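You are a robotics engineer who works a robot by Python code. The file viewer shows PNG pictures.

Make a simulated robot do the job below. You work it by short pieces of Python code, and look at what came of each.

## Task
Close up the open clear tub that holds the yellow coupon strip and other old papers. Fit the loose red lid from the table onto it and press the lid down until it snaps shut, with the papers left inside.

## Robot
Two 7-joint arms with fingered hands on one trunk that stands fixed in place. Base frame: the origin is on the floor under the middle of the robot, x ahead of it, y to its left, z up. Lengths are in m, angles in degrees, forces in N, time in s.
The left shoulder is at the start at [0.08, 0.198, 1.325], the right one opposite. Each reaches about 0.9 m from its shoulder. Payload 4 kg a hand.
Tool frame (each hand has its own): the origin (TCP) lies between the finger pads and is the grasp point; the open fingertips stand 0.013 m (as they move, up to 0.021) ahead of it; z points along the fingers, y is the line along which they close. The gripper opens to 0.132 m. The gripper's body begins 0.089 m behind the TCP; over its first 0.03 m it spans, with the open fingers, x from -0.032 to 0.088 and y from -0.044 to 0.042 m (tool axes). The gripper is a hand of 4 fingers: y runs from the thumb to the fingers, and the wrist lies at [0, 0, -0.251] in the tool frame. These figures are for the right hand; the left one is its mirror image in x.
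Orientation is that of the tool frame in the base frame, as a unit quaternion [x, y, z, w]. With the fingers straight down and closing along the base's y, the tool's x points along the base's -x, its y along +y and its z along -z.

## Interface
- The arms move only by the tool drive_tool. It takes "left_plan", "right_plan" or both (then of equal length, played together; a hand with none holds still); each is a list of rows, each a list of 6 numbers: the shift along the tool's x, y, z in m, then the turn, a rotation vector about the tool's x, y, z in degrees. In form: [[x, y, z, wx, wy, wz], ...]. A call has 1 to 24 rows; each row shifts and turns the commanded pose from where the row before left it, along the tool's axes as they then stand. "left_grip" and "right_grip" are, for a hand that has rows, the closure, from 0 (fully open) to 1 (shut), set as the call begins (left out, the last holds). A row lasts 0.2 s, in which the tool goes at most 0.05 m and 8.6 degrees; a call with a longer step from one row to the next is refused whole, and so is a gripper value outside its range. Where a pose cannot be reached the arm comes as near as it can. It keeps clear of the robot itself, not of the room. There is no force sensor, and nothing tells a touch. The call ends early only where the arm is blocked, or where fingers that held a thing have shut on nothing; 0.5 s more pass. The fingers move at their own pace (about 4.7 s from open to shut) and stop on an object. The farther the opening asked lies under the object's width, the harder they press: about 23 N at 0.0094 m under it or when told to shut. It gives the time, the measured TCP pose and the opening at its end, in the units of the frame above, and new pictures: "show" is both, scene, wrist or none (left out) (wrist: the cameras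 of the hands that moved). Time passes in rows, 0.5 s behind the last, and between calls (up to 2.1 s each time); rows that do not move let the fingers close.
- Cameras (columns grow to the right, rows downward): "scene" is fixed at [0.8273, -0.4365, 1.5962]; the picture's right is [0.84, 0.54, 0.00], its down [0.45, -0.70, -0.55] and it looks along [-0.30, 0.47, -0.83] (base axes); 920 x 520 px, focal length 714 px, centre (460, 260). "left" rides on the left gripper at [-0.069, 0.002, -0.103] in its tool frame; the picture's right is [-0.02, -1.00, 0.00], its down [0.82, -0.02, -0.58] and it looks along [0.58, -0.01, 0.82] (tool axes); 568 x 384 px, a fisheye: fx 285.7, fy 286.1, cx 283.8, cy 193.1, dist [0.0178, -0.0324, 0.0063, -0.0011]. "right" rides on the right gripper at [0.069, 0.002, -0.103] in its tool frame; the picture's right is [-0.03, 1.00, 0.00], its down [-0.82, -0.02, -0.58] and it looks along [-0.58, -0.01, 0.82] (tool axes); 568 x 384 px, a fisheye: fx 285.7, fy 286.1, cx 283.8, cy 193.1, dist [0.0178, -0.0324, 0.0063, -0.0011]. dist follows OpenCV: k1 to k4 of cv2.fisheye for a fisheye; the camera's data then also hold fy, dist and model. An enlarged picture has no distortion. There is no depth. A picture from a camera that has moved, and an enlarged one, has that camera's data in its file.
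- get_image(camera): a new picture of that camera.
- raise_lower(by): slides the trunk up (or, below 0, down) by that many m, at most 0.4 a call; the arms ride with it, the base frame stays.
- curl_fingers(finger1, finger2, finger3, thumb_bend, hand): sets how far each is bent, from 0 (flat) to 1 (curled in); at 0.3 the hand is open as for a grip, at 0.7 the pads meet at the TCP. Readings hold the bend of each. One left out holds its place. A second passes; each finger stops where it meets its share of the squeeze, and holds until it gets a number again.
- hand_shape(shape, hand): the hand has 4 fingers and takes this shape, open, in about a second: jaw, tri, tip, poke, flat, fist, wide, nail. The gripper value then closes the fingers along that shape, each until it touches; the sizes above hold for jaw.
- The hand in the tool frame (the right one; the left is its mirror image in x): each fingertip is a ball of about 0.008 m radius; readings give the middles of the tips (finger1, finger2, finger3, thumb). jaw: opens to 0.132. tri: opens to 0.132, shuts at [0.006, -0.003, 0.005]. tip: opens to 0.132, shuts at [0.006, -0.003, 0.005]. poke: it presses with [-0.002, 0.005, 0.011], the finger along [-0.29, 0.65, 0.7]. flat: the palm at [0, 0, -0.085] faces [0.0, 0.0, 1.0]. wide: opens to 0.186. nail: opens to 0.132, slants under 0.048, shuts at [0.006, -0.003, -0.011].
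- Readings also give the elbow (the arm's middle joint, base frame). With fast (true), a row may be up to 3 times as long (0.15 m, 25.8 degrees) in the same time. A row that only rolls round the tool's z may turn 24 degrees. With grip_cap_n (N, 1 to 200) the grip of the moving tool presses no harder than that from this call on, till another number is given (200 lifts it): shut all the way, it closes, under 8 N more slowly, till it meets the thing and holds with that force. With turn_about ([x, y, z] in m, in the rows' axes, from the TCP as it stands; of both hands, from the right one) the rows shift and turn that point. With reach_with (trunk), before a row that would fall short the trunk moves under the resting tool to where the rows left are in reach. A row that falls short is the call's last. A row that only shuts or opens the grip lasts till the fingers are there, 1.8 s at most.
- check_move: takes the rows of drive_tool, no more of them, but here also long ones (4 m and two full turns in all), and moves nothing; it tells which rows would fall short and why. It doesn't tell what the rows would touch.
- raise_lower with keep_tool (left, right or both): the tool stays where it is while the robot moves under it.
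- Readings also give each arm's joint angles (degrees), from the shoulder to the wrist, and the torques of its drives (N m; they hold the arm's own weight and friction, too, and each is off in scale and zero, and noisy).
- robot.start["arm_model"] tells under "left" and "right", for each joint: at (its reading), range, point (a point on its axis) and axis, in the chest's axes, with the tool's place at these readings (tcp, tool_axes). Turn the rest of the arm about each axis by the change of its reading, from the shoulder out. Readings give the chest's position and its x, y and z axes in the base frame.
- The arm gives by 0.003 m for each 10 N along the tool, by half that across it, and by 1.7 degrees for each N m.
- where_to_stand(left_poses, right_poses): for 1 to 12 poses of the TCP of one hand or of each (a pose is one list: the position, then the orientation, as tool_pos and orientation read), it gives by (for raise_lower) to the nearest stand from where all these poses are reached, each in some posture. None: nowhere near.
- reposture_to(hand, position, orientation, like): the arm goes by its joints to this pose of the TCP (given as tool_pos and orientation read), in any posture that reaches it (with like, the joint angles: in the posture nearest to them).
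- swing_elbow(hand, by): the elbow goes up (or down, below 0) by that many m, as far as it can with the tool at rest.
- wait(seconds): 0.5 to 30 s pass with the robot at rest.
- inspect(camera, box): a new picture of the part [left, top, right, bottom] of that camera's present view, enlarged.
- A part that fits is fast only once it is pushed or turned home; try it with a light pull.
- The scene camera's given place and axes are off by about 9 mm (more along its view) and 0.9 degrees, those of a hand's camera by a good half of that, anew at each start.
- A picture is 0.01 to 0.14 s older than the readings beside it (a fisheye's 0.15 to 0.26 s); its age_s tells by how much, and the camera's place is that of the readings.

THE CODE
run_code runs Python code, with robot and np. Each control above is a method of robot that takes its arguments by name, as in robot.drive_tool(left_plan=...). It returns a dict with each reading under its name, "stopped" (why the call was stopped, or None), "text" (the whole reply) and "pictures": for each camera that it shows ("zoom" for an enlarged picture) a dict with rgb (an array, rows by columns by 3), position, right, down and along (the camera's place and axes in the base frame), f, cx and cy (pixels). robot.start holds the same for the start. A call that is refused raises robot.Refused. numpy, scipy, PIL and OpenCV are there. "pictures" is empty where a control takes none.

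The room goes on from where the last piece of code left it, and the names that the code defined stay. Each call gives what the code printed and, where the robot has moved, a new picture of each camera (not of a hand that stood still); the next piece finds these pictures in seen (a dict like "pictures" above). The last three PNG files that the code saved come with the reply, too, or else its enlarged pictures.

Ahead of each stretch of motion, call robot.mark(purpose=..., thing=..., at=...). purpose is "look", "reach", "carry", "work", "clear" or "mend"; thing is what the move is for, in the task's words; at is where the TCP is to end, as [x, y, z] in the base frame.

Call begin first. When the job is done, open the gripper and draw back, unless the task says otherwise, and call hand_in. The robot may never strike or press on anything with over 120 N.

Request:
begin()

```text
The code runs in /workdir/runs/start0.
time_s: 0.0
left_tool_pos: [0.3651, 0.1303, 0.9723]
left_orientation: [0.0, 1.0, 0.001, 0.0]
left_gripper_width: 0.132
left_shape: jaw
left_bend: [0.3, 0.3, 0.3, 0.3]
left_fingertips: [[-0.0186, 0.0741, 0.0054], [0.0178, 0.0744, 0.0051], [0.0175, -0.0738, 0.0057], [-0.0177, -0.0743, 0.0045]]
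left_joint angles: [-13.2, -52.9, 93.9, 75.5, 110.9, 158.4, -145.9]
left_joint torques: [0.81, 3.53, 9.69, 8.1, 0.0, -0.01, 0.22]
left_elbow: [0.0831, 0.2006, 1.1166]
right_tool_pos: [0.3373, -0.1924, 0.9727]
right_orientation: [0.0, 1.0, 0.0, 0.0]
right_gripper_width: 0.1318
right_shape: jaw
right_bend: [0.3, 0.3, 0.3, 0.3]
right_fingertips: [[0.0178, 0.0742, 0.0053], [-0.0189, 0.0741, 0.0049], [-0.0176, -0.0737, 0.0049], [0.0182, -0.0738, 0.0052]]
right_joint angles: [-1.1, -59.8, 89.8, 88.1, 105.9, 163.9, 16.9]
right_joint torques: [0.99, 1.69, 15.72, 5.02, -0.03, 0.02, 0.16]
right_elbow: [0.0508, -0.2005, 1.1145]
trunk travel left (down, up): [-0.734, 0.106]
chest position: [0.0007, -0.0, 1.3241]
chest axes: [[1.0, -0.0002, -0.0007], [0.0002, 1.0, 0.0001], [0.0007, -0.0001, 1.0]]
at 0 s; pictures: scene, right, left
```

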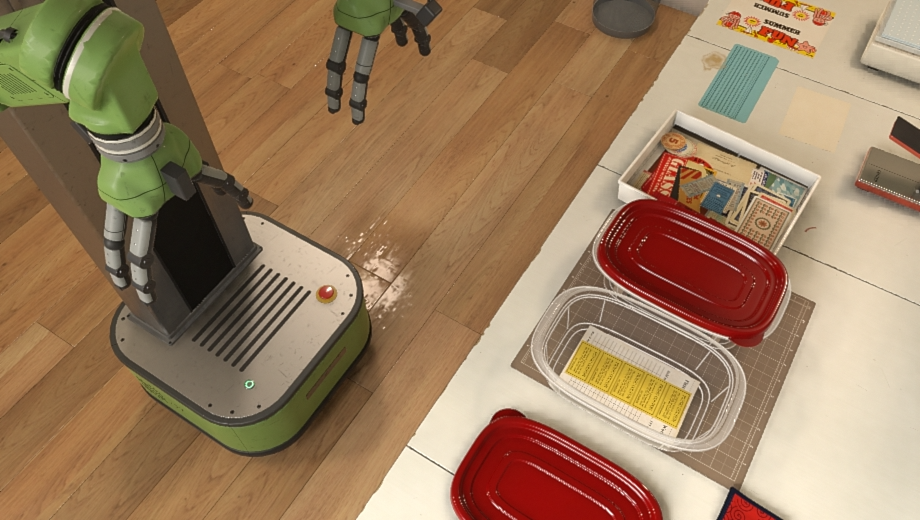

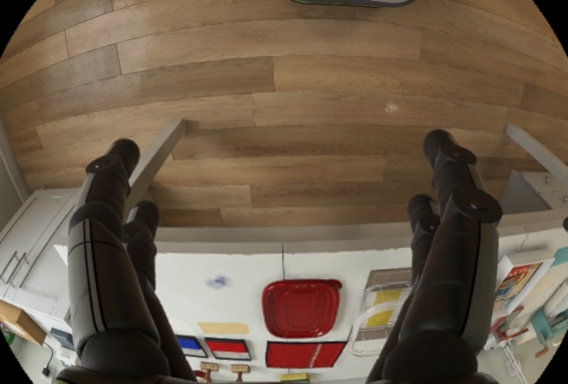

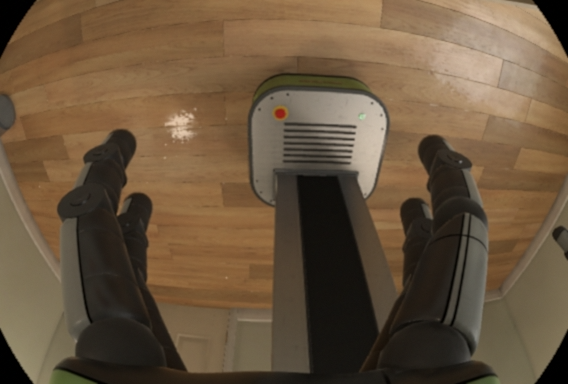

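```python
import json
print(robot.start.keys())
for k,v in robot.start['pictures'].items():
    print(k,{a:b for a,b in v.items() if a!='rgb'})
print(robot.start['arm_model'])
z1=robot.inspect(camera='scene',box=[500,250,780,480])
z2=robot.inspect(camera='scene',box=[430,380,690,520])
z3=robot.inspect(camera='scene',box=[570,170,820,370])
```

```text
dict_keys(['stopped', 'text', 'time_s', 'left_tool_pos', 'left_orientation', 'left_gripper_width', 'left_shape', 'left_bend', 'left_fingertips', 'left_joint angles', 'left_joint torques', 'left_elbow', 'right_tool_pos', 'right_orientation', 'right_gripper_width', 'right_shape', 'right_bend', 'right_fingertips', 'right_joint angles', 'right_joint torques', 'right_elbow', 'trunk travel left (down, up)', 'chest position', 'chest axes', 'pictures', 'arm_model'])
scene {'position': array([ 0.8273, -0.4365,  1.5962]), 'right': array([0.8439, 0.5365, 0.    ]), 'down': array([ 0.4466, -0.7024, -0.5543]), 'along': array([-0.2974,  0.4678, -0.8323]), 'f': 714.3, 'cx': 460.0, 'cy': 260.0, 'age_s': 0.056}
right {'position': array([ 0.2678, -0.1909,  1.0757]), 'right': array([2.670e-02, 9.997e-01, 2.000e-04]), 'down': array([ 0.8155, -0.022 ,  0.5784]), 'along': array([ 0.5781, -0.0153, -0.8158]), 'f': 285.7, 'cx': 283.8, 'cy': 193.1, 'fy': 286.1, 'dist': array([ 0.0178, -0.0324,  0.0063, -0.0011]), 'model': 'fisheye', 'age_s': 0.208}
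left {'position': array([0.435 , 0.133 , 1.0772]), 'right': array([ 2.440e-02, -9.997e-01,  3.000e-04]), 'down': array([-0.8148, -0.0197,  0.5794]), 'along': array([-0.5793, -0.0145, -0.815 ]), 'f': 285.7, 'cx': 283.8, 'cy': 193.1, 'fy': 286.1, 'dist': array([ 0.0178, -0.0324,  0.0063, -0.0011]), 'model': 'fisheye', 'age_s': 0.187}
{'left': {'at': [-13.21, -52.85, 93.93, 75.47, 110.92, 158.35, -145.88], 'range': [[-107.0, 107.0], [-66.0, 124.0], [-26.0, 95.0], [2.0, 147.0], [-164.0, 164.0], [-164.0, 164.0], [-172.0, 172.0]], 'point': [[0.0789, 0.1976, 0.1002], [0.079, 0.1976, 0.0002], [-0.0512, 0.2282, -0.1013], [0.0827, 0.1968, -0.2042], [0.1834, 0.1731, -0.1927], [0.364, 0.1307, -0.0998], [0.3641, 0.1307, -0.1698]], 'axis': [[-0.0007, 0.0001, 1.0], [-0.2286, -0.9735, -0.0001], [-0.2286, -0.9735, -0.0001], [-0.2286, -0.9735, -0.0001], [-0.8706, 0.2044, -0.4475], [-0.7172, 0.4859, 0.4995], [-0.0008, 0.0001, 1.0]], 'slides': [False, False, False, False, False, False, False], 'tcp': [0.3642, 0.1307, -0.3512], 'tool_axes': [[-1.0, 0.0003, -0.0008], [0.0003, 1.0, -0.0001], [0.0008, -0.0001, -1.0]]}, 'right': {'at': [-1.06, -59.76, 89.78, 88.06, 105.86, 163.87, 16.93], 'range': [[-107.0, 107.0], [-66.0, 124.0], [-26.0, 95.0], [2.0, 147.0], [-164.0, 164.0], [-164.0, 164.0], [-172.0, 172.0]], 'point': [[0.0789, -0.1974, 0.1003], [0.079, -0.1974, 0.0002], [-0.066, -0.2001, -0.0845], [0.0493, -0.198, -0.2118], [0.1524, -0.1961, -0.1975], [0.3353, -0.1927, -0.0997], [0.3354, -0.1927, -0.1697]], 'axis': [[0.0007, -0.0001, -1.0], [0.0185, -0.9998, 0.0001], [0.0185, -0.9998, 0.0001], [0.0185, -0.9998, 0.0001], [0.8817, 0.0164, 0.4715], [0.8293, 0.2519, -0.4988], [0.0015, 0.0005, -1.0]], 'slides': [False, False, False, False, False, False, False], 'tcp': [0.3357, -0.1926, -0.351], 'tool_axes':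 [[-1.0, 0.0006, -0.0015], [0.0006, 1.0, 0.0005], [0.0015, 0.0005, -1.0]]}}
at 0 s; pictures: 002_zoom.png, 003_zoom.png, 004_zoom.png
```

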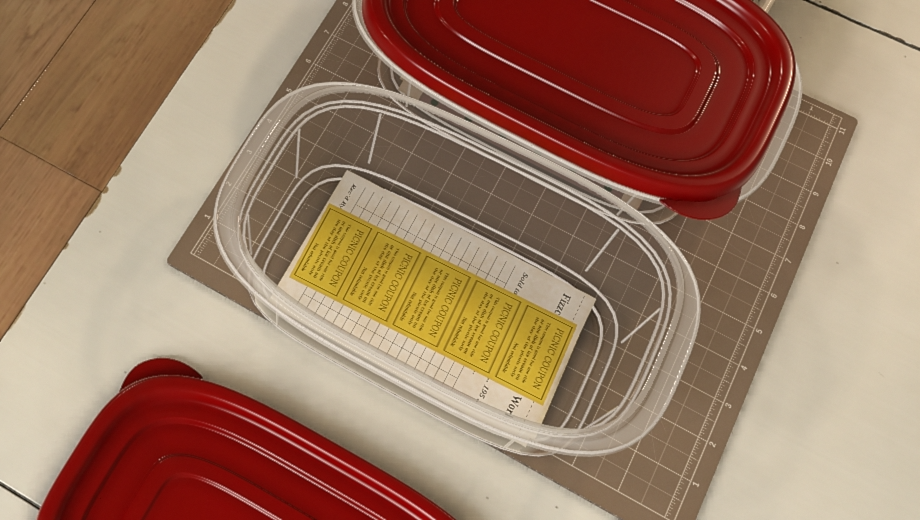

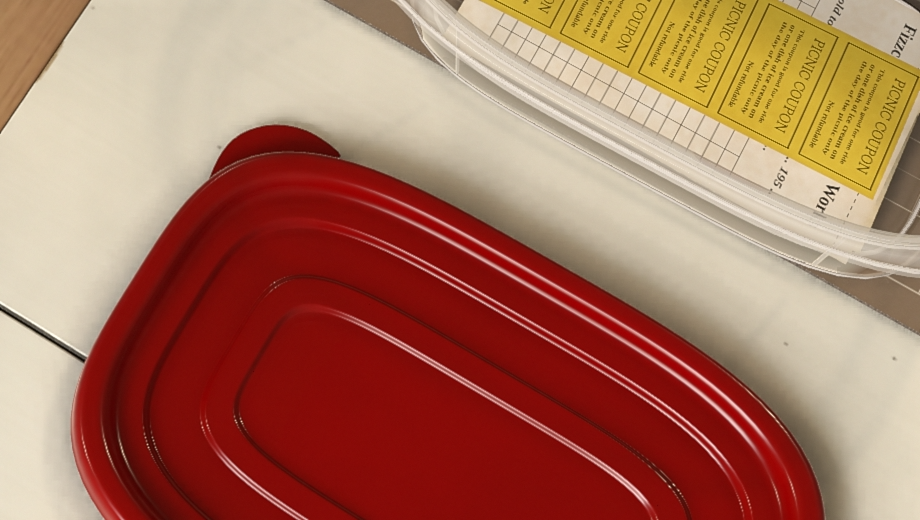

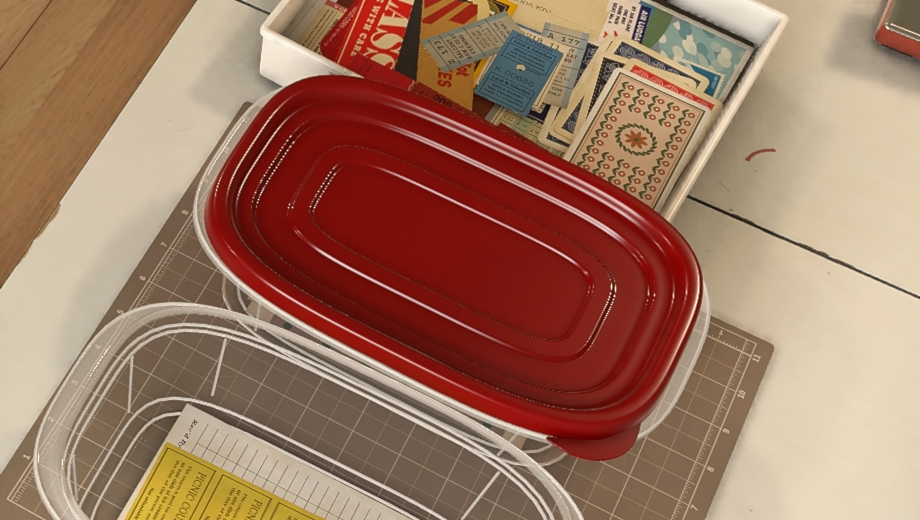

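```python
for z in (z1,z2,z3):
    print({a:b for a,b in z['pictures']['zoom'].items() if a!='rgb'})
r1=robot.inspect(camera='right',box=[235,255,365,365])
r2=robot.inspect(camera='right',box=[320,240,440,370])
r3=robot.inspect(camera='right',box=[130,200,450,384])
for z in (r1,r2,r3):
    print({a:b for a,b in z['pictures']['zoom'].items() if a!='rgb'}, z['pictures']['zoom']['rgb'].shape)
```

```text
{'position': array([ 0.8273, -0.4365,  1.5962]), 'right': array([0.8439, 0.5365, 0.    ]), 'down': array([ 0.4466, -0.7024, -0.5543]), 'along': array([-0.2974,  0.4678, -0.8323]), 'f': 1615.0, 'cx': 53.0, 'cy': 22.6, 'age_s': 0.056}
{'position': array([ 0.8273, -0.4365,  1.5962]), 'right': array([0.8439, 0.5365, 0.    ]), 'down': array([ 0.4466, -0.7024, -0.5543]), 'along': array([-0.2974,  0.4678, -0.8323]), 'f': 2527.7, 'cx': 106.2, 'cy': -400.0, 'age_s': 0.056}
{'position': array([ 0.8273, -0.4365,  1.5962]), 'right': array([0.8439, 0.5365, 0.    ]), 'down': array([ 0.4466, -0.7024, -0.5543]), 'along': array([-0.2974,  0.4678, -0.8323]), 'f': 1857.3, 'cx': -151.0, 'cy': 234.0, 'age_s': 0.056}
{'position': array([ 0.2678, -0.1909,  1.0757]), 'right': array([2.670e-02, 9.997e-01, 2.000e-04]), 'down': array([ 0.8155, -0.022 ,  0.5784]), 'along': array([ 0.5781, -0.0153, -0.8158]), 'f': 1070.4, 'cx': 210.3, 'cy': -211.9, 'age_s': 0.208} (568, 568, 3)
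{'position': array([ 0.2678, -0.1909,  1.0757]), 'right': array([2.670e-02, 9.997e-01, 2.000e-04]), 'down': array([ 0.8155, -0.022 ,  0.5784]), 'along': array([ 0.5781, -0.0153, -0.8158]), 'f': 878.5, 'cx': -88.4, 'cy': -146.3, 'age_s': 0.208} (568, 568, 3)
{'position': array([ 0.2678, -0.1909,  1.0757]), 'right': array([2.670e-02, 9.997e-01, 2.000e-04]), 'down': array([ 0.8155, -0.022 ,  0.5784]), 'along': array([ 0.5781, -0.0153, -0.8158]), 'f': 369.7, 'cx': 269.0, 'cy': 107.9, 'age_s': 0.208} (568, 568, 3)
at 0 s; pictures: 005_zoom.png, 006_zoom.png, 007_zoom.png
```

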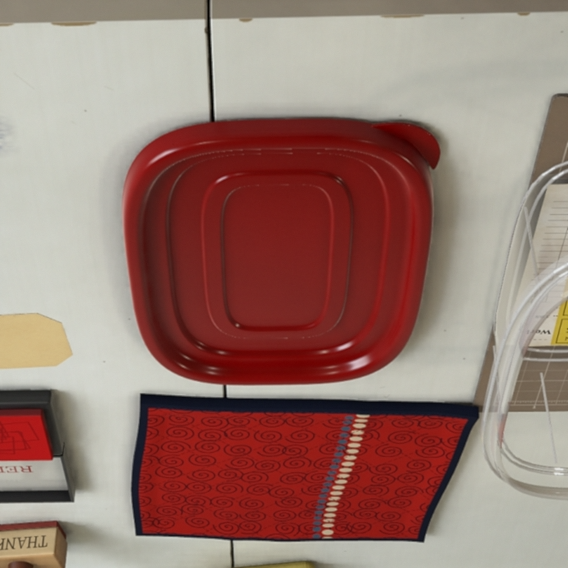

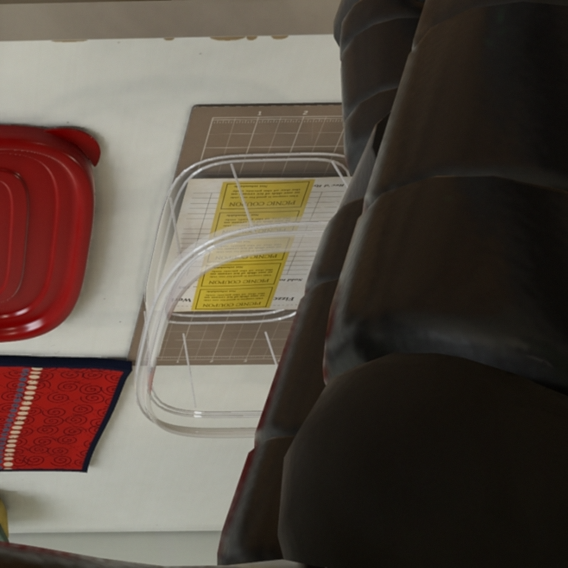

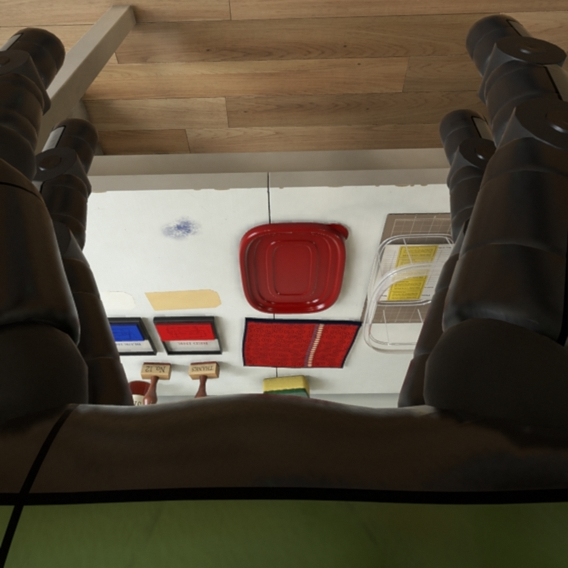

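```python
import cv2
from PIL import Image, ImageDraw
from scipy.spatial.transform import Rotation as Rot
def P(z): return z['pictures']['zoom'] if 'pictures' in z else z
def ray(c,u,v):
    c=P(c)
    if c.get('model')=='fisheye':
        K=np.array([[c['f'],0,c['cx']],[0,c['fy'],c['cy']],[0,0,1]])
        x,y=cv2.fisheye.undistortPoints(np.array([[[u,v]]],float),K,np.array(c['dist']))[0,0]
    else:
        x,y=(u-c['cx'])/c['f'],(v-c['cy'])/c['f']
    d=x*np.array(c['right'])+y*np.array(c['down'])+np.array(c['along'])
    return np.array(c['position']),d/np.linalg.norm(d)
def onz(c,u,v,z):
    o,d=ray(c,u,v); return o+d*(z-o[2])/d[2]
def tri(*obs):
    A=np.zeros((3,3));b=np.zeros(3);R=[]
    for c,u,v in obs:
        o,d=ray(c,u,v);M=np.eye(3)-np.outer(d,d);A+=M;b+=M@o;R.append((o,M))
    p=np.linalg.solve(A,b)
    return p,[np.linalg.norm(M@(p-o)) for o,M in R]
def proj(c,p):
    c=P(c);p=np.atleast_2d(p)-np.array(c['position'])
    B=np.stack([c['right'],c['down'],c['along']],1)
    q=np.linalg.solve(B,p.T).T
    if c.get('model')=='fisheye':
        r=np.hypot(q[:,0],q[:,1]);th=np.arctan2(r,q[:,2]);k=c['dist']
        td=th*(1+k[0]*th**2+k[1]*th**4+k[2]*th**6+k[3]*th**8)
        return np.stack([c['cx']+c['f']*td*q[:,0]/r,c['cy']+c['fy']*td*q[:,1]/r],1)
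    return np.stack([c['cx']+c['f']*q[:,0]/q[:,2],c['cy']+c['f']*q[:,1]/q[:,2]],1)
np.set_printoptions(precision=4,suppress=True,linewidth=160)
S0=robot.start['pictures']['scene']
print('seam',tri((S0,407,447),(r1,210,18)))
print('mat',tri((z1,167,262),(r2,192,105)))
print('coupon',tri((z1,291,271),(r2,220,179)),tri((z1,327,204),(r2,313,180)),tri((z1,547,405),(r2,192,311)),tri((z1,583,327),(r2,268,310)))
print('tab',tri((z2,255,128),(r1,428,130)))
print('cloth',tri((S0,733,487),(r1,479,405)))
```

```text
seam (array([ 0.6185, -0.2124,  0.7491]), [np.float64(0.01244123440821053), np.float64(0.012441234408210466)])
mat (array([ 0.6683, -0.0552,  0.7539]), [np.float64(0.010474585342597025), np.float64(0.010474585342597107)])
coupon (array([ 0.7314, -0.0274,  0.7589]), [np.float64(0.007854210787166251), np.float64(0.007854210787166284)]) (array([0.7286, 0.0231, 0.7614]), [np.float64(0.010387377833716863), np.float64(0.010387377833716857)]) (array([ 0.8851, -0.021 ,  0.7577]), [np.float64(0.009336521086192314), np.float64(0.009336521086192194)]) (array([0.8838, 0.0313, 0.7583]), [np.float64(0.009096249635805626), np.float64(0.009096249635805511)])
tab (array([ 0.6903, -0.1112,  0.7553]), [np.float64(0.011758289755580955), np.float64(0.011758289755580987)])
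cloth (array([ 0.9676, -0.0508,  0.7522]), [np.float64(0.008569315779358213), np.float64(0.00856931577935834)])
at 0 s; pictures: none, as the robot has not moved
```

```python
def ortho(c,z,x0,x1,y0,y1,res=0.0005,grid=0.05):
    c=P(c)
    # image: columns = -y (y1..y0), rows = -x (x1..x0)
    ys=np.arange(y1,y0,-res);xs=np.arange(x1,x0,-res)
    Y,X=np.meshgrid(ys,xs)
    uv=proj(c,np.stack([X.ravel(),Y.ravel(),np.full(X.size,z)],1)).astype(np.float32)
    im=cv2.remap(np.ascontiguousarray(c['rgb']),uv[:,0].reshape(X.shape),uv[:,1].reshape(X.shape),cv2.INTER_CUBIC)
    im=Image.fromarray(im);d=ImageDraw.Draw(im)
    if grid:
        for x in np.arange(np.ceil(x0/grid)*grid,x1,grid):
            r=(x1-x)/res;d.line([(0,r),(im.width,r)],fill=(0,200,255));d.text((2,r),f'{x:.2f}',fill=(0,0,255))
        for y in np.arange(np.ceil(y0/grid)*grid,y1,grid):
            r=(y1-y)/res;d.line([(r,0),(r,im.height)],fill=(0,200,255));d.text((r+2,2),f'{y:.2f}',fill=(0,0,255))
    return im
zs=robot.inspect(camera='scene',box=[420,170,920,520])
a=ortho(zs,0.76,0.6,1.0,-0.3,0.25,0.0006);a.save('a.png')
b=ortho(r1,0.765,0.6,1.0,-0.3,0.0,0.0006);b.save('b.png')
c=ortho(zs,0.83,0.6,1.0,-0.3,0.25,0.0006);c.save('c.png')
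```

```text
at 0 s; pictures: a.png, b.png, c.png
```

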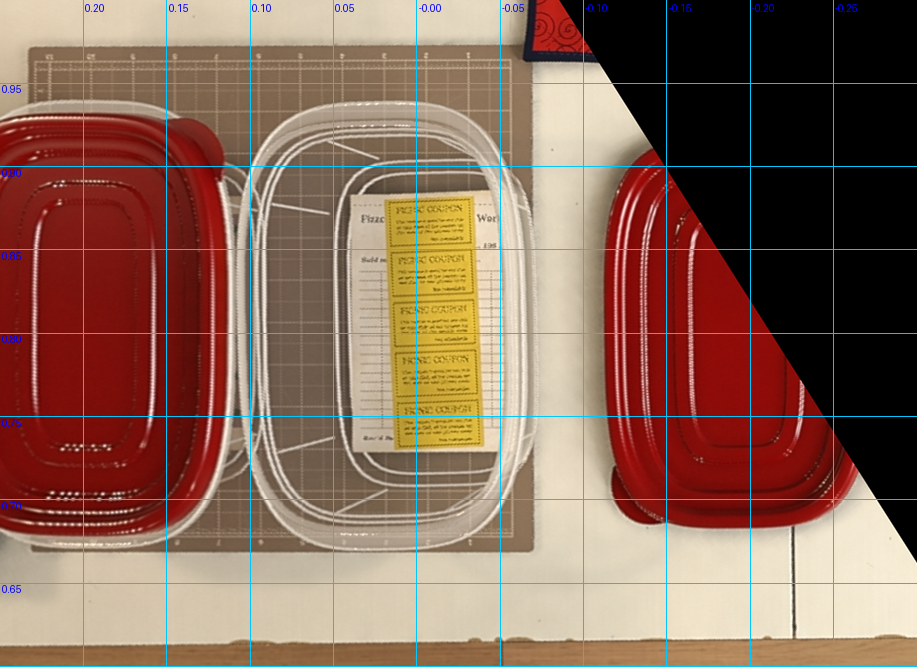

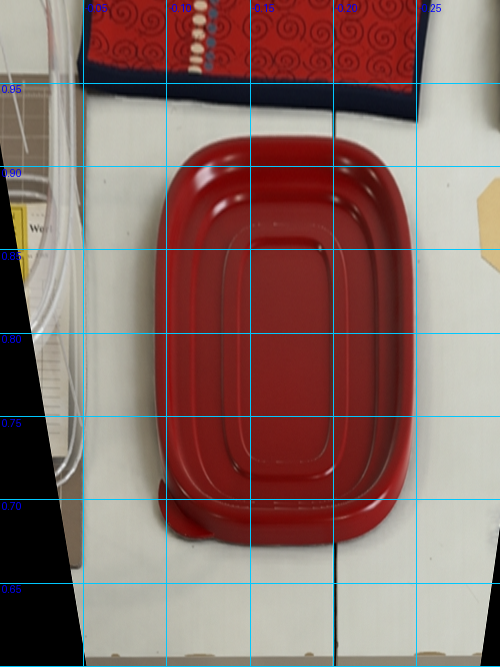

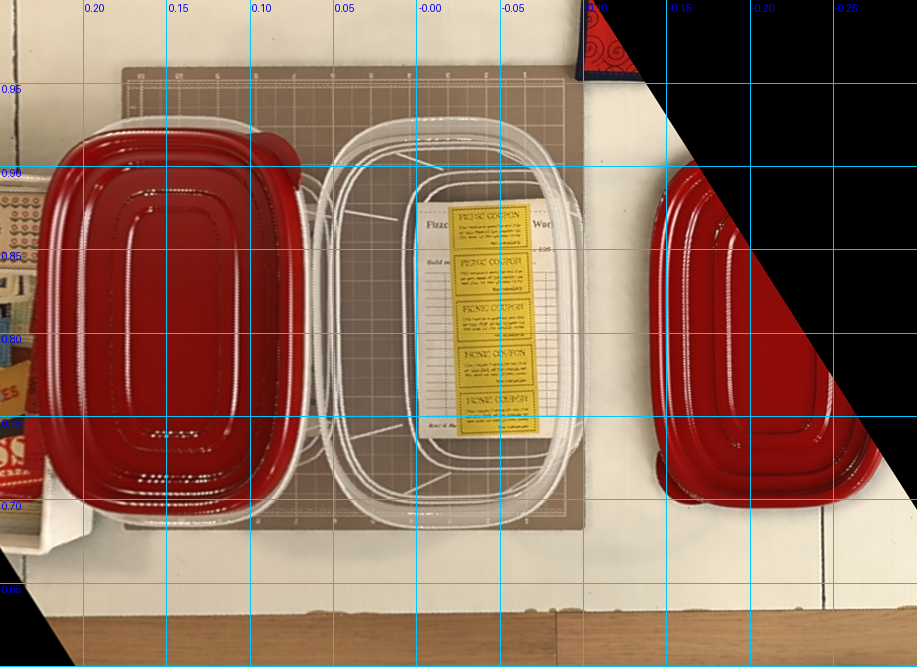

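```python
e1=robot.inspect(camera='right',box=[260,262,354,356])
e2=robot.inspect(camera='scene',box=[440,400,593,487])
e3=robot.inspect(camera='scene',box=[650,290,803,377])
def quat_tilt(t,yaw=0,roll=0):
    R0=Rot.from_quat([0,1,0,0])
    return Rot.from_euler('z',yaw,degrees=True)*Rot.from_euler('y',-t,degrees=True)*R0*Rot.from_euler('z',roll,degrees=True)
for t in (10,15,20,25,30,35,40):
  for x in (0.74,0.76,0.78,0.80,0.82):
    q=list(quat_tilt(t).as_quat())
    try:
        r=robot.where_to_stand(right_poses=[[x,-0.18,0.77]+q,[x,0.0,0.83]+q,[x,0.0,0.87]+q])
        print(t,x,r['text'][:150].replace('\n',' '))
    except Exception as e: print(t,x,e)
```

```text
10 0.74 by: None
10 0.76 by: None
10 0.78 by: None
10 0.8 by: None
10 0.82 by: None
15 0.74 by: None
15 0.76 by: None
15 0.78 by: None
15 0.8 by: None
15 0.82 by: None
20 0.74 by: -0.2
20 0.76 by: None
20 0.78 by: None
20 0.8 by: None
20 0.82 by: None
25 0.74 by: -0.3
25 0.76 by: -0.3
25 0.78 by: None
25 0.8 by: None
25 0.82 by: None
30 0.74 by: -0.3
30 0.76 by: -0.3
30 0.78 by: -0.3
30 0.8 by: None
30 0.82 by: None
35 0.74 by: -0.3
35 0.76 by: -0.3
35 0.78 by: -0.3
35 0.8 by: -0.3
35 0.82 by: None
40 0.74 by: -0.3
40 0.76 by: -0.3
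40 0.78 by: -0.3
40 0.8 by: -0.3
40 0.82 by: -0.3
at 0 s; pictures: scene, 009_zoom.png, 010_zoom.png, 011_zoom.png
```

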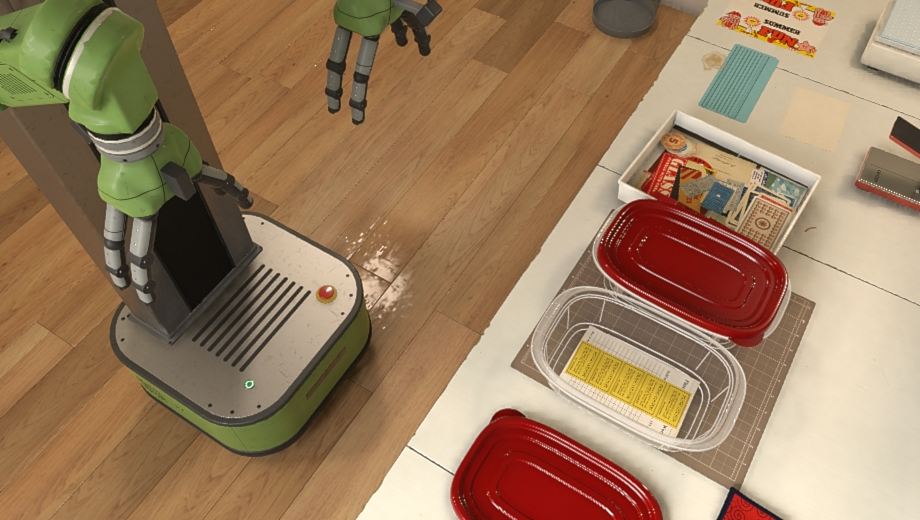

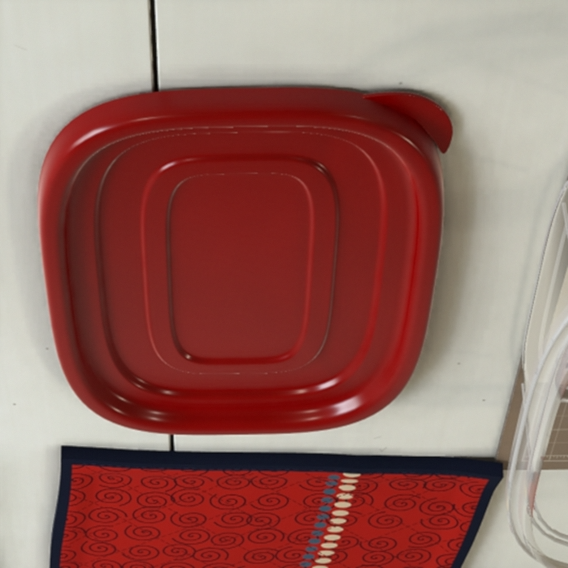

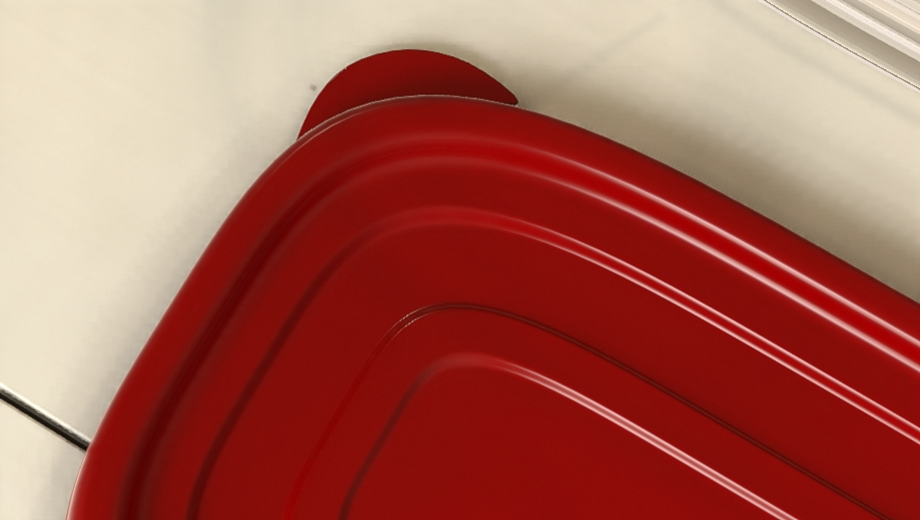

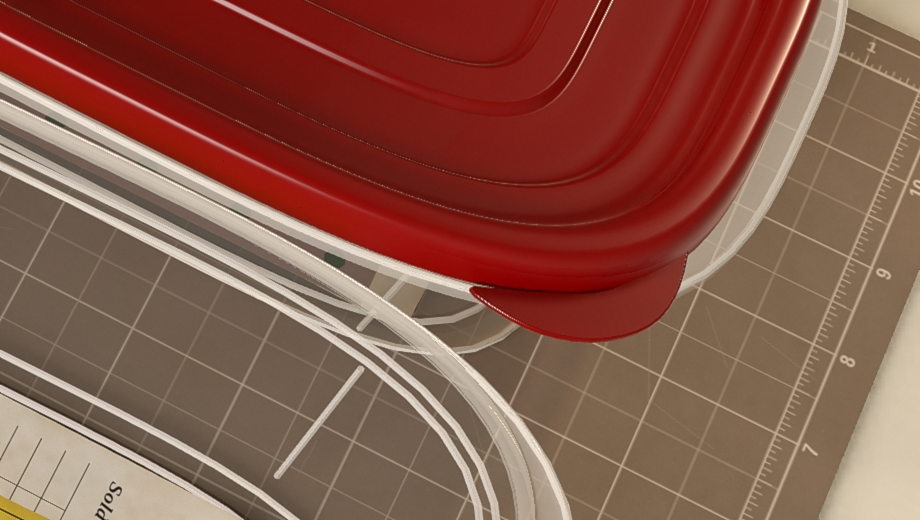

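```python
from scipy.optimize import least_squares
AM=robot.start['arm_model']
def fk(q,hand='right',chest=np.array([0.0007,0,1.3241]),full=False):
    m=AM[hand];R=np.eye(3);t=np.zeros(3);pts=[];axs=[]
    for i in range(7):
        a=np.array(m['axis'][i]);a=a/np.linalg.norm(a);p=np.array(m['point'][i])
        pts.append(R@p+t+chest);axs.append(R@a)
        Ri=Rot.from_rotvec(a*np.radians(q[i]-m['at'][i])).as_matrix()
        t=t+R@(p-Ri@p);R=R@Ri
    pos=R@np.array(m['tcp'])+t+chest;Rt=R@np.array(m['tool_axes']).T
    return (pos,Rt,np.array(pts),np.array(axs)) if full else (pos,Rt)
def ik(pos,rot,q0,dz=0,hand='right'):
    rg=np.array(AM[hand]['range']);ch=np.array([0.0007,0,1.3241+dz])
    def f(q):
        p,R=fk(q,hand,ch)
        return np.r_[(p-pos)*1000,(Rot.from_matrix(R)*rot.inv()).as_rotvec()*300,(q-q0)*0.003]
    q0=np.clip(np.array(q0,float),rg[:,0]+.01,rg[:,1]-.01)
    s=least_squares(f,q0,bounds=(rg[:,0],rg[:,1]))
    return s.x,np.linalg.norm(s.fun[:3]),np.degrees(np.linalg.norm(s.fun[3:6])/300)
q0=np.array(AM['right']['at'])
for t in (25,30,35,40,45):
  for roll in (0,180):
    for p in ([0.815,-0.18,0.775],[0.82,0,0.84]):
        qq=q0.copy(); qq[:4]=[0,-60,20,20];qq[5]=90; qq[6]=-100 if roll else 60
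        q,e,er=ik(np.array(p),quat_tilt(t,0,roll),qq,-0.27)
        print(t,roll,p,q.round(0),round(e,1),round(er,1))
f1=robot.inspect(camera='scene',box=[80,160,280,320])
f2=robot.inspect(camera='scene',box=[300,10,460,140])
f3=robot.inspect(camera='right',box=[60,100,510,280])
```

```text
25 0 [0.815, -0.18, 0.775] [ -2.  64.  15.  21. 153.  89.  65.] 0.0 0.0
25 0 [0.82, 0, 0.84] [-17.  91. -12.  19. 148.  86.  83.] 10.9 1.6
25 180 [0.815, -0.18, 0.775] [  -2.   64.   16.   20.  153.   89. -115.] 0.0 0.0
25 180 [0.82, 0, 0.84] [-17.  91. -12.  19. 148.  86. -97.] 10.9 1.6
30 0 [0.815, -0.18, 0.775] [ -2.  52.  27.  24. 154.  88.  66.] 0.0 0.0
30 0 [0.82, 0, 0.84] [-18.  84.  -3.  19. 147.  84.  84.] 0.0 0.0
30 180 [0.815, -0.18, 0.775] [  -2.   52.   27.   23.  154.   87. -114.] 0.0 0.0
30 180 [0.82, 0, 0.84] [-18.  84.  -3.  19. 147.  84. -95.] 0.0 0.0
35 0 [0.815, -0.18, 0.775] [ -2.  44.  34.  28. 155.  84.  67.] 0.0 0.0
35 0 [0.82, 0, 0.84] [-18.  66.  17.  22. 144.  85.  84.] 0.0 0.0
35 180 [0.815, -0.18, 0.775] [  -2.   44.   35.   27.  155.   84. -112.] 0.0 0.0
35 180 [0.82, 0, 0.84] [-18.  66.  18.  21. 144.  85. -96.] 0.0 0.0
40 0 [0.815, -0.18, 0.775] [ -2.  37.  39.  32. 156.  79.  69.] 0.0 0.0
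40 0 [0.82, 0, 0.84] [-19.  56.  27.  26. 143.  83.  85.] 0.0 0.0
40 180 [0.815, -0.18, 0.775] [  -2.   36.   39.   31.  156.   79. -111.] 0.0 0.0
40 180 [0.82, 0, 0.84] [-19.  56.  28.  24. 144.  82. -94.] 0.0 0.0
45 0 [0.815, -0.18, 0.775] [ -2.  31.  42.  35. 158.  74.  71.] 0.0 0.0
45 0 [0.82, 0, 0.84] [-19.  48.  32.  29. 143.  79.  87.] 0.0 0.0
45 180 [0.815, -0.18, 0.775] [  -2.   30.   43.   34.  158.   74. -109.] 0.0 0.0
45 180 [0.82, 0, 0.84] [-19.  48.  34.  27. 143.  78. -92.] 0.0 0.0
at 0 s; pictures: 048_zoom.png, 049_zoom.png, 050_zoom.png
```

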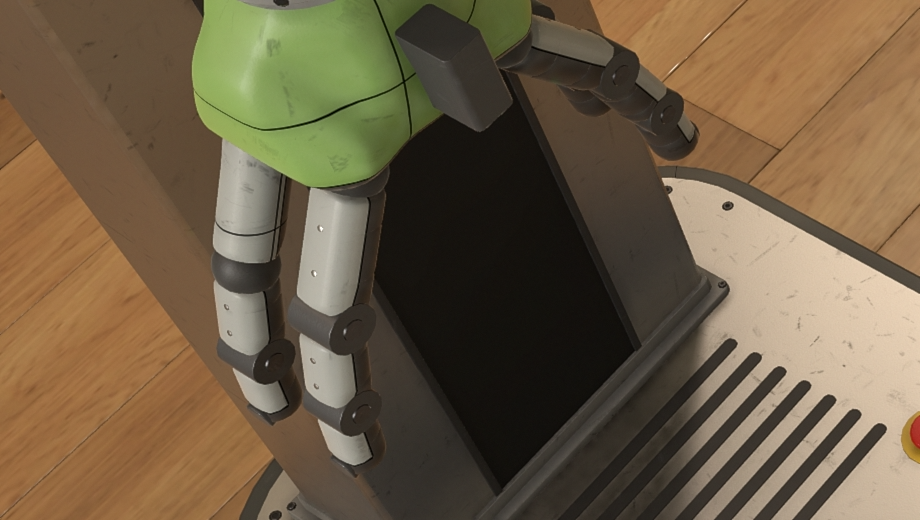

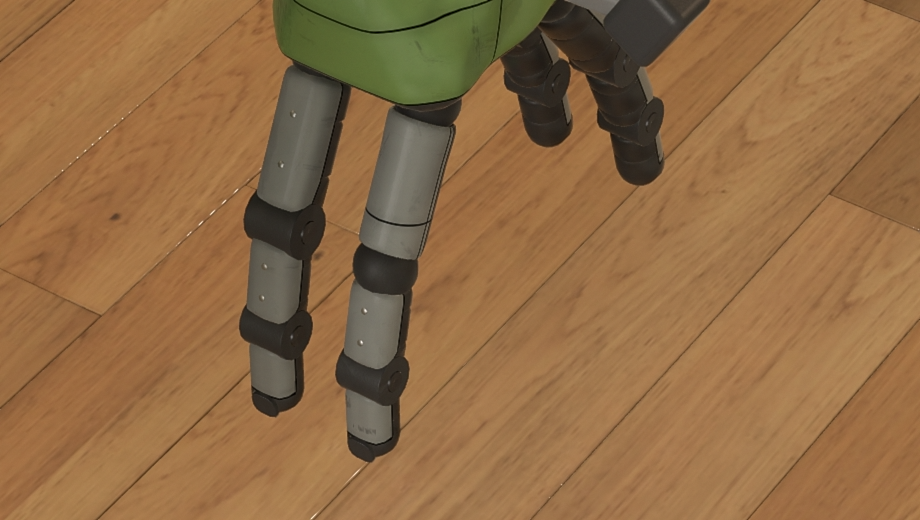

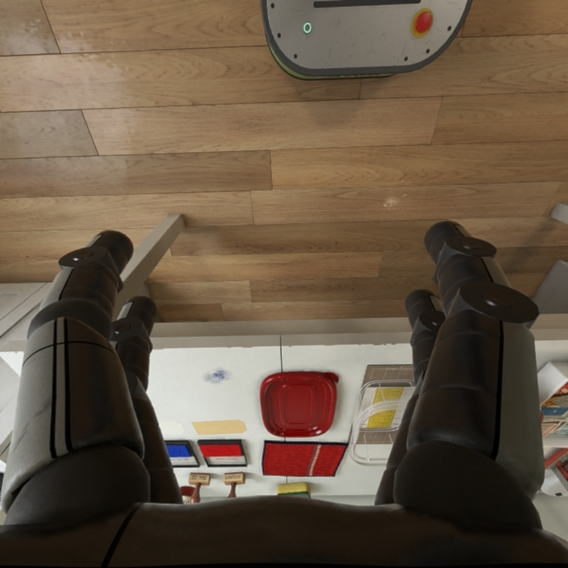

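```python
def tips(r,hand='right'):
    return np.array(r[hand+'_tool_pos'])+Rot.from_quat(r[hand+'_orientation']).apply(np.array(r[hand+'_fingertips']))
def overlay(c,pts,rad=0.008,name=None,lines=None,im=None):
    c=P(c)
    if im is None: im=Image.fromarray(c['rgb']).copy()
    d=ImageDraw.Draw(im)
    if pts is not None:
      for p in np.atleast_2d(pts):
        u,v=proj(c,p)[0];r=max(1.5,c['f']*rad/np.dot(p-c['position'],c['along']))
        d.ellipse([u-r,v-r,u+r,v+r],outline=(0,255,255))
    for L in (lines or []):
        d.line([tuple(x) for x in proj(c,L)],fill=(0,255,0))
    if name: im.save(name)
    return im
st=robot.start
T=np.r_[tips(st),tips(st,'left'),[st['pictures']['right']['position']],[st['pictures']['left']['position']],[[0.406,-0.19,1.0757]]]
overlay(f1,T,name='a.png');overlay(f2,T,name='b.png');overlay(f3,T[:4],name='c.png')
print(proj(f1,T),proj(f2,T),proj(f3,T[:4]))
```

```text
[[ 643.1172   38.0723]
 [ 721.4054   80.5027]
 [ 410.2734  380.3391]
 [ 330.9034  331.0565]
 [1295.9073 -402.7384]
 [1223.298  -434.6313]
 [1007.0274 -221.8476]
 [1079.3864 -188.6912]
 [ 263.9593 -109.7686]
 [1297.3333 -493.8577]
 [ 600.6807   74.4218]] [[-114.6395  646.8525]
 [ -18.2832  699.0754]
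 [-401.2211 1068.1108]
 [-498.9087 1007.4543]
 [ 688.8075  104.3076]
 [ 599.4408   65.0541]
 [ 333.2572  326.9459]
 [ 422.3159  367.7544]
 [-581.3029  464.8916]
 [ 690.5626   -7.8411]
 [-166.8698  691.5911]] [[450.6181 237.7448]
 [426.7011 303.9257]
 [141.408  307.934 ]
 [114.9972 245.2571]]
at 0 s; pictures: a.png, b.png, c.png
```

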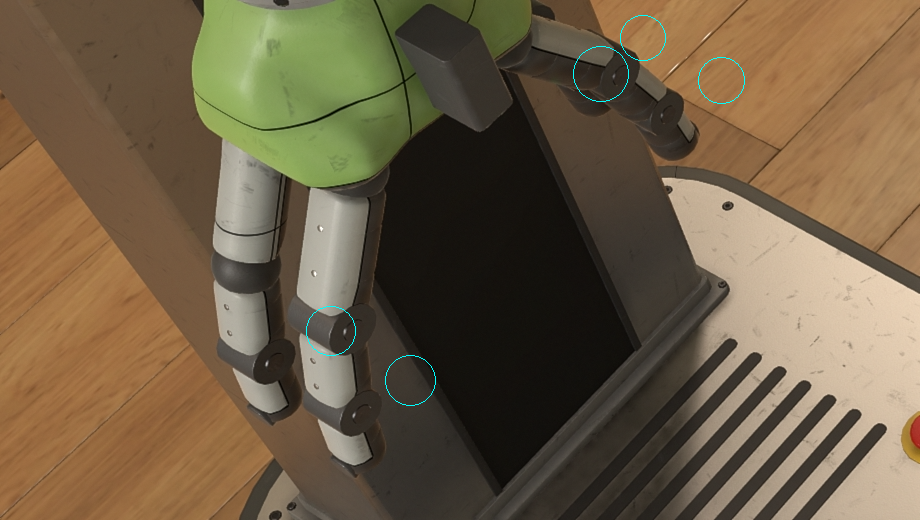

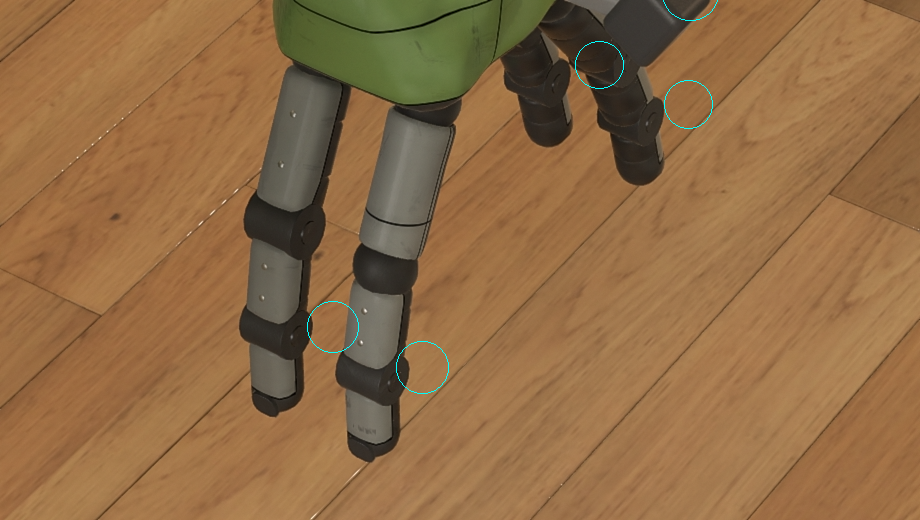

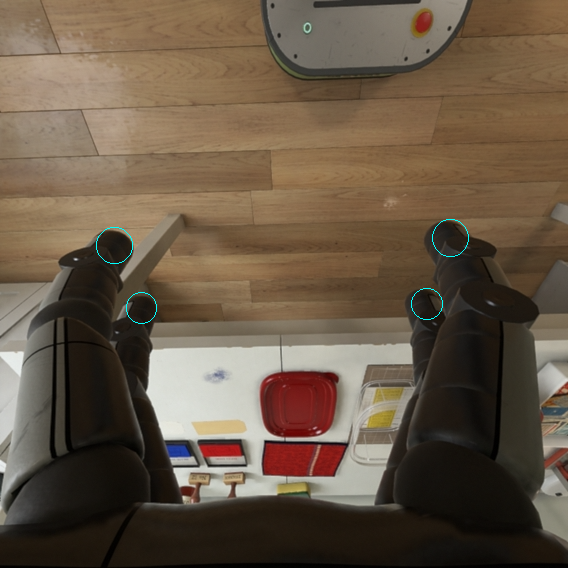

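```python
CAL={'scene':np.zeros(6),'right':np.zeros(6)}
def corr(c,which,cal=None):
    c=dict(P(c));e=(cal or CAL)[which]
    B=np.stack([c['right'],c['down'],c['along']],1)
    U,_,Vt=np.linalg.svd(B);B=U@Vt
    c['position']=np.array(c['position'])+B@e[:3]
    B=B@Rot.from_rotvec(e[3:]).as_matrix()
    c['right'],c['down'],c['along']=B.T
    return c
# known points: (cam,which,u,v,point,sigma m)
KN=[(f1,'scene',272,397,T[3],.001),(f1,'scene',353,447,T[2],.001),(f1,'scene',674,138,T[1],.001),
    (f2,'scene',640,162,T[4],.001),(f2,'scene',548,123,T[5],.001),(f2,'scene',277,390,T[6],.001),(f2,'scene',373,434,T[7],.001),
    (f3,'right',444,239,T[0],.0012),(f3,'right',421,305,T[1],.0012),(f3,'right',140,311,T[2],.0012),(f3,'right',114,248,T[3],.0012)]
TIE={'seam':[(S0,'scene',407,447),(r1,'right',210,18)],
 'mat':[(z1,'scene',167,262),(r2,'right',192,105)],
 'c1':[(z1,'scene',291,271),(r2,'right',220,179)],
 'c2':[(z1,'scene',327,204),(r2,'right',313,180)],
 'c3':[(z1,'scene',547,405),(r2,'right',192,311)],
 'c4':[(z1,'scene',583,327),(r2,'right',268,310)],
 'tabtip':[(e2,'scene',518,103),(e1,'right',444,153)],
 'cloth':[(S0,'scene',733,487),(r1,'right',479,405)]}
def ba(verbose=True):
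    def res(x):
        cal={'scene':x[:6],'right':x[6:]}
        r=[x[:3]/np.array([.006,.006,.009]),x[3:6]/np.radians(.7),x[6:9]/.003,x[9:]/np.radians(.4)]
        for c,w,u,v,p,s in KN:
            o,d=ray(corr(c,w,cal),u,v);r.append(np.cross(d,p-o)/s)
        for k,ob in TIE.items():
            O=[(corr(c,w,cal),u,v) for c,w,u,v in ob];p,_=tri(*O)
            for c,u,v in O:
                o,d=ray(c,u,v);r.append(np.cross(d,p-o)/.001)
        return np.concatenate(r)
    s=least_squares(res,np.r_[CAL['scene'],CAL['right']],x_scale=0.01,loss='soft_l1',f_scale=2)
    CAL['scene'],CAL['right']=s.x[:6],s.x[6:]
    if verbose:
        print('scene',s.x[:3],np.degrees(s.x[3:6]),'right',s.x[6:9],np.degrees(s.x[9:]))
        print('known res',np.linalg.norm(s.fun[12:12+3*len(KN)].reshape(-1,3),axis=1).round(1))
        for k,ob in TIE.items():
            p,e=tri(*[(corr(c,w),u,v) for c,w,u,v in ob]);print(k,p,(np.array(e)*1000).round(1))
ba()
ortho(corr(zs,'scene'),0.75,0.6,1.0,-0.3,0.25,0.0006).save('a.png')
ortho(corr(e1,'right'),0.755,0.6,1.0,-0.3,0.0,0.0006).save('b.png')
```

```text
scene [ 0.0037 -0.0063  0.0118] [0.9288 0.6232 0.4694] right [ 0.0009 -0.001  -0.0021] [-0.052   0.2565  0.1476]
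known res [0.1 0.2 0.3 0.5 0.4 0.9 1.4 0.5 0.1 0.6 0.1]
seam [ 0.6146 -0.1984  0.7568] [0.9 0.9]
mat [ 0.6678 -0.042   0.7596] [0.4 0.4]
c1 [ 0.7308 -0.0148  0.7649] [2.4 2.4]
c2 [0.7292 0.0361 0.7667] [0.4 0.4]
c3 [ 0.8827 -0.0099  0.7645] [0.2 0.2]
c4 [0.8826 0.0425 0.7648] [0.2 0.2]
tabtip [ 0.7186 -0.0923  0.7618] [0.5 0.5]
cloth [ 0.9633 -0.0405  0.7595] [0.1 0.1]
at 0 s; pictures: a.png, b.png
```

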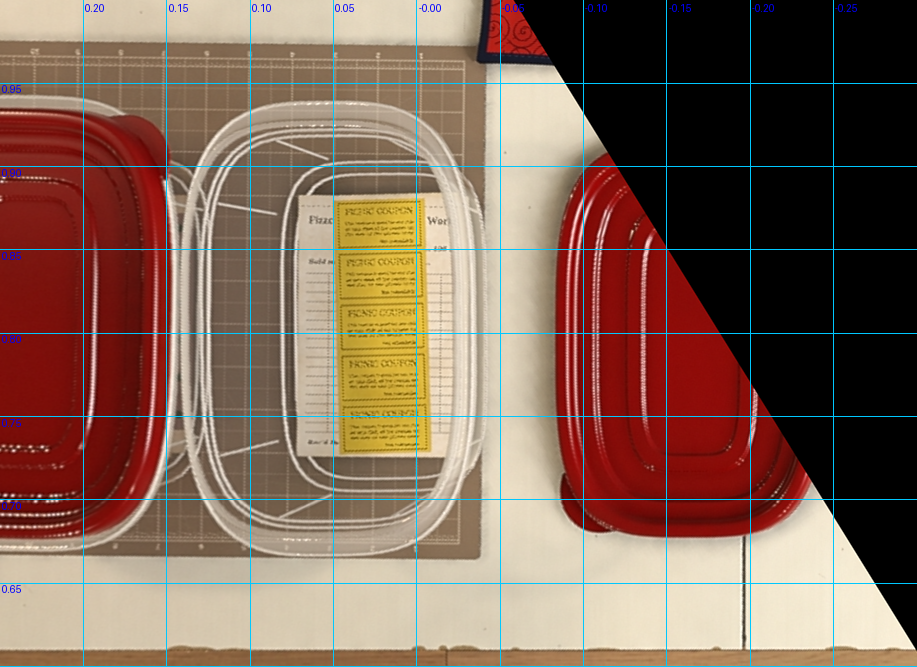

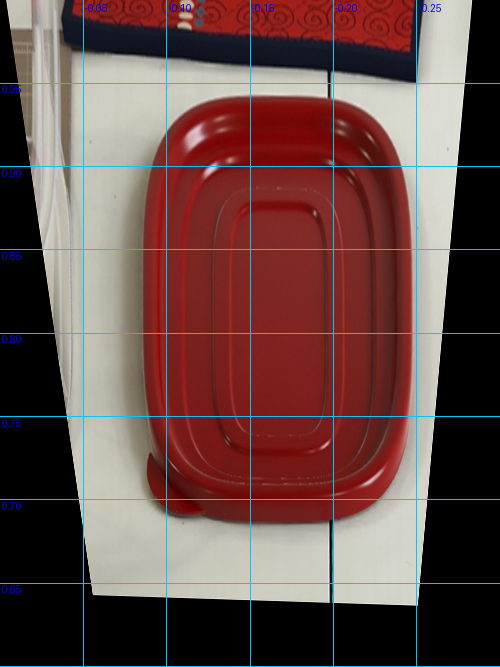

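```python
CMD={'p':np.array(st['right_tool_pos'],float),'R':Rot.from_quat(st['right_orientation'])}
from scipy.spatial.transform import Slerp
def rows_to(wps,step=0.035,astep=6.5):
    p,R=CMD['p'].copy(),CMD['R'];rows=[]
    for w in wps:
        p1,R1=np.array(w[0],float),w[1];s=w[2] if len(w)>2 else step
        n=int(max(1,np.ceil(np.linalg.norm(p1-p)/s-1e-6),np.ceil(np.degrees((R.inv()*R1).magnitude())/astep)))
        sl=Slerp([0,1],Rot.concatenate([R,R1]));pa=p.copy()
        for i in range(1,n+1):
            pn=pa+(p1-pa)*i/n;Rn=sl(i/n)
            rows.append([float(v) for v in np.r_[R.inv().apply(pn-p),(R.inv()*Rn).as_rotvec(degrees=True)]]);p,R=pn,Rn
    return rows,p,R
LOG=[]
def rep(r):
    LOG.append(r)
    print('t',r['time_s'],'stopped',r['stopped'],'pos',np.array(r['right_tool_pos']),'err mm',(np.array(r['right_tool_pos'])-CMD['p'])*1000,
      'ang',(Rot.from_quat(r['right_orientation'])*CMD['R'].inv()).as_rotvec(degrees=True).round(2),'w',r['right_gripper_width'])
    print(' q',r['right_joint angles'],'tau',r['right_joint torques'],'chest',r['chest position'],'bend',r['right_bend'])
    print(' tips tool',r['right_fingertips']);print(' tips base',tips(r).round(4).tolist())
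def go(wps,grip=None,step=0.035,zeros=0,**kw):
    rows,p,R=rows_to(wps,step);rows+= [[0]*6]*zeros
    if grip is not None: kw['right_grip']=grip
    r=robot.drive_tool(right_plan=rows,**kw);CMD['p'],CMD['R']=p,R;rep(r);return r
W1=([0.66,-0.168,0.90],quat_tilt(22))
print(robot.check_move(right_plan=rows_to([W1])[0])['text'])
print(ik(np.array(W1[0]),W1[1],np.array([0,-10,60,60,150,90,60]),-0.25))
robot.mark(purpose='reach',thing='loose red lid',at=W1[0])
r=robot.hand_shape(shape='wide',hand='right');rep(r)
r=go([W1])
```

```text
every row is in reach
right fingertips at the last pose, as now bent (base frame): [[0.645, -0.095, 0.89], [0.678, -0.095, 0.903], [0.678, -0.243, 0.903], [0.645, -0.243, 0.89]]
(array([ -3.4661,  21.1292,  77.7026,  27.8848, 130.0787, 132.397 ,  44.2859]), np.float64(0.00015501267233334367), np.float64(4.589994613662106e-05))
t 0.9 stopped None pos [ 0.3374 -0.1923  0.9727] err mm [0.1 0.1 0. ] ang [0. 0. 0.] w 0.1857
 q [-1.1, -59.8, 89.8, 88.1, 105.9, 163.9, 16.9] tau [1.02, 1.93, 15.38, 5.25, -0.02, 0.01, 0.15] chest [0.0007, -0.0, 1.3241] bend [0.03, 0.03, 0.03, 0.0]
 tips tool [[0.0178, 0.1021, -0.012], [-0.0171, 0.1024, -0.0123], [-0.0185, -0.1019, -0.0118], [0.0179, -0.1002, -0.0135]]
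 tips base [[0.3196, -0.0902, 0.9847], [0.3545, -0.0899, 0.985], [0.3559, -0.2942, 0.9845], [0.3195, -0.2925, 0.9862]]
t 3.5 stopped None pos [ 0.6608 -0.1685  0.9005] err mm [ 0.8 -0.5  0.5] ang [ 0.11 -0.01  0.02] w 0.1856
 q [-3.4, 10.7, 39.1, 57.6, 146.6, 103.1, 61.0] tau [0.92, 13.88, 18.54, 5.87, 0.05, -0.49, 0.21] chest [0.0017, 0.0012, 1.3223] bend [0.02, 0.02, 0.02, 0.0]
 tips tool [[0.0178, 0.1021, -0.012], [-0.0171, 0.1024, -0.0123], [-0.0185, -0.1019, -0.0118], [0.0179, -0.1002, -0.0135]]
 tips base [[0.6398, -0.0664, 0.9052], [0.672, -0.0661, 0.9185], [0.6736, -0.2704, 0.9182], [0.6392, -0.2687, 0.9061]]
at 4 s; pictures: scene, right
```

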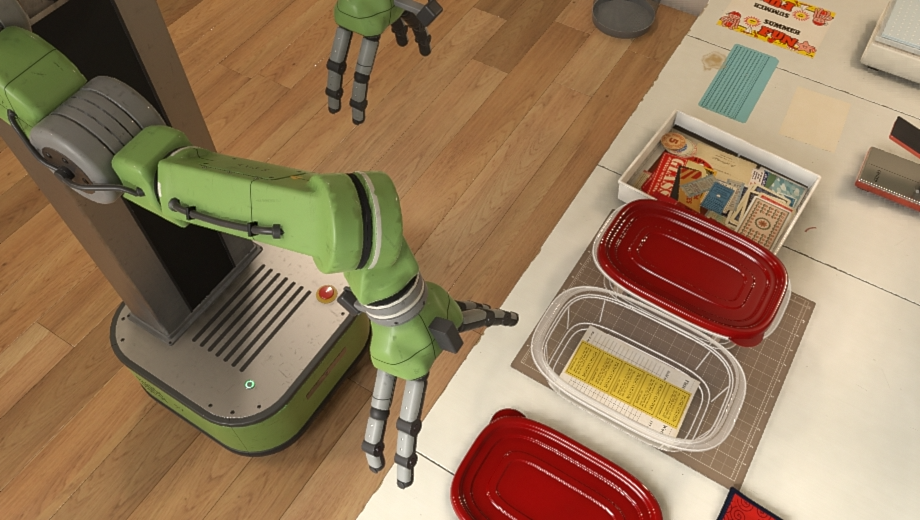

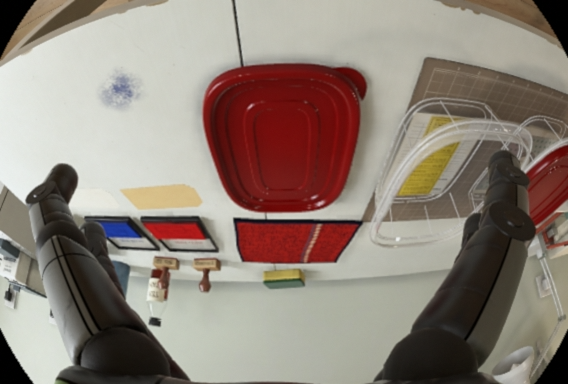

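```python
rA=r
g1=robot.inspect(camera='right',box=[190,40,380,230])
g2=robot.inspect(camera='right',box=[355,50,555,255])
g3=robot.inspect(camera='scene',box=[330,280,560,500])
gw=robot.get_image(camera='right')['pictures']['right']
```

```text
at 4 s; pictures: 055_zoom.png, 056_zoom.png, 057_zoom.png
```

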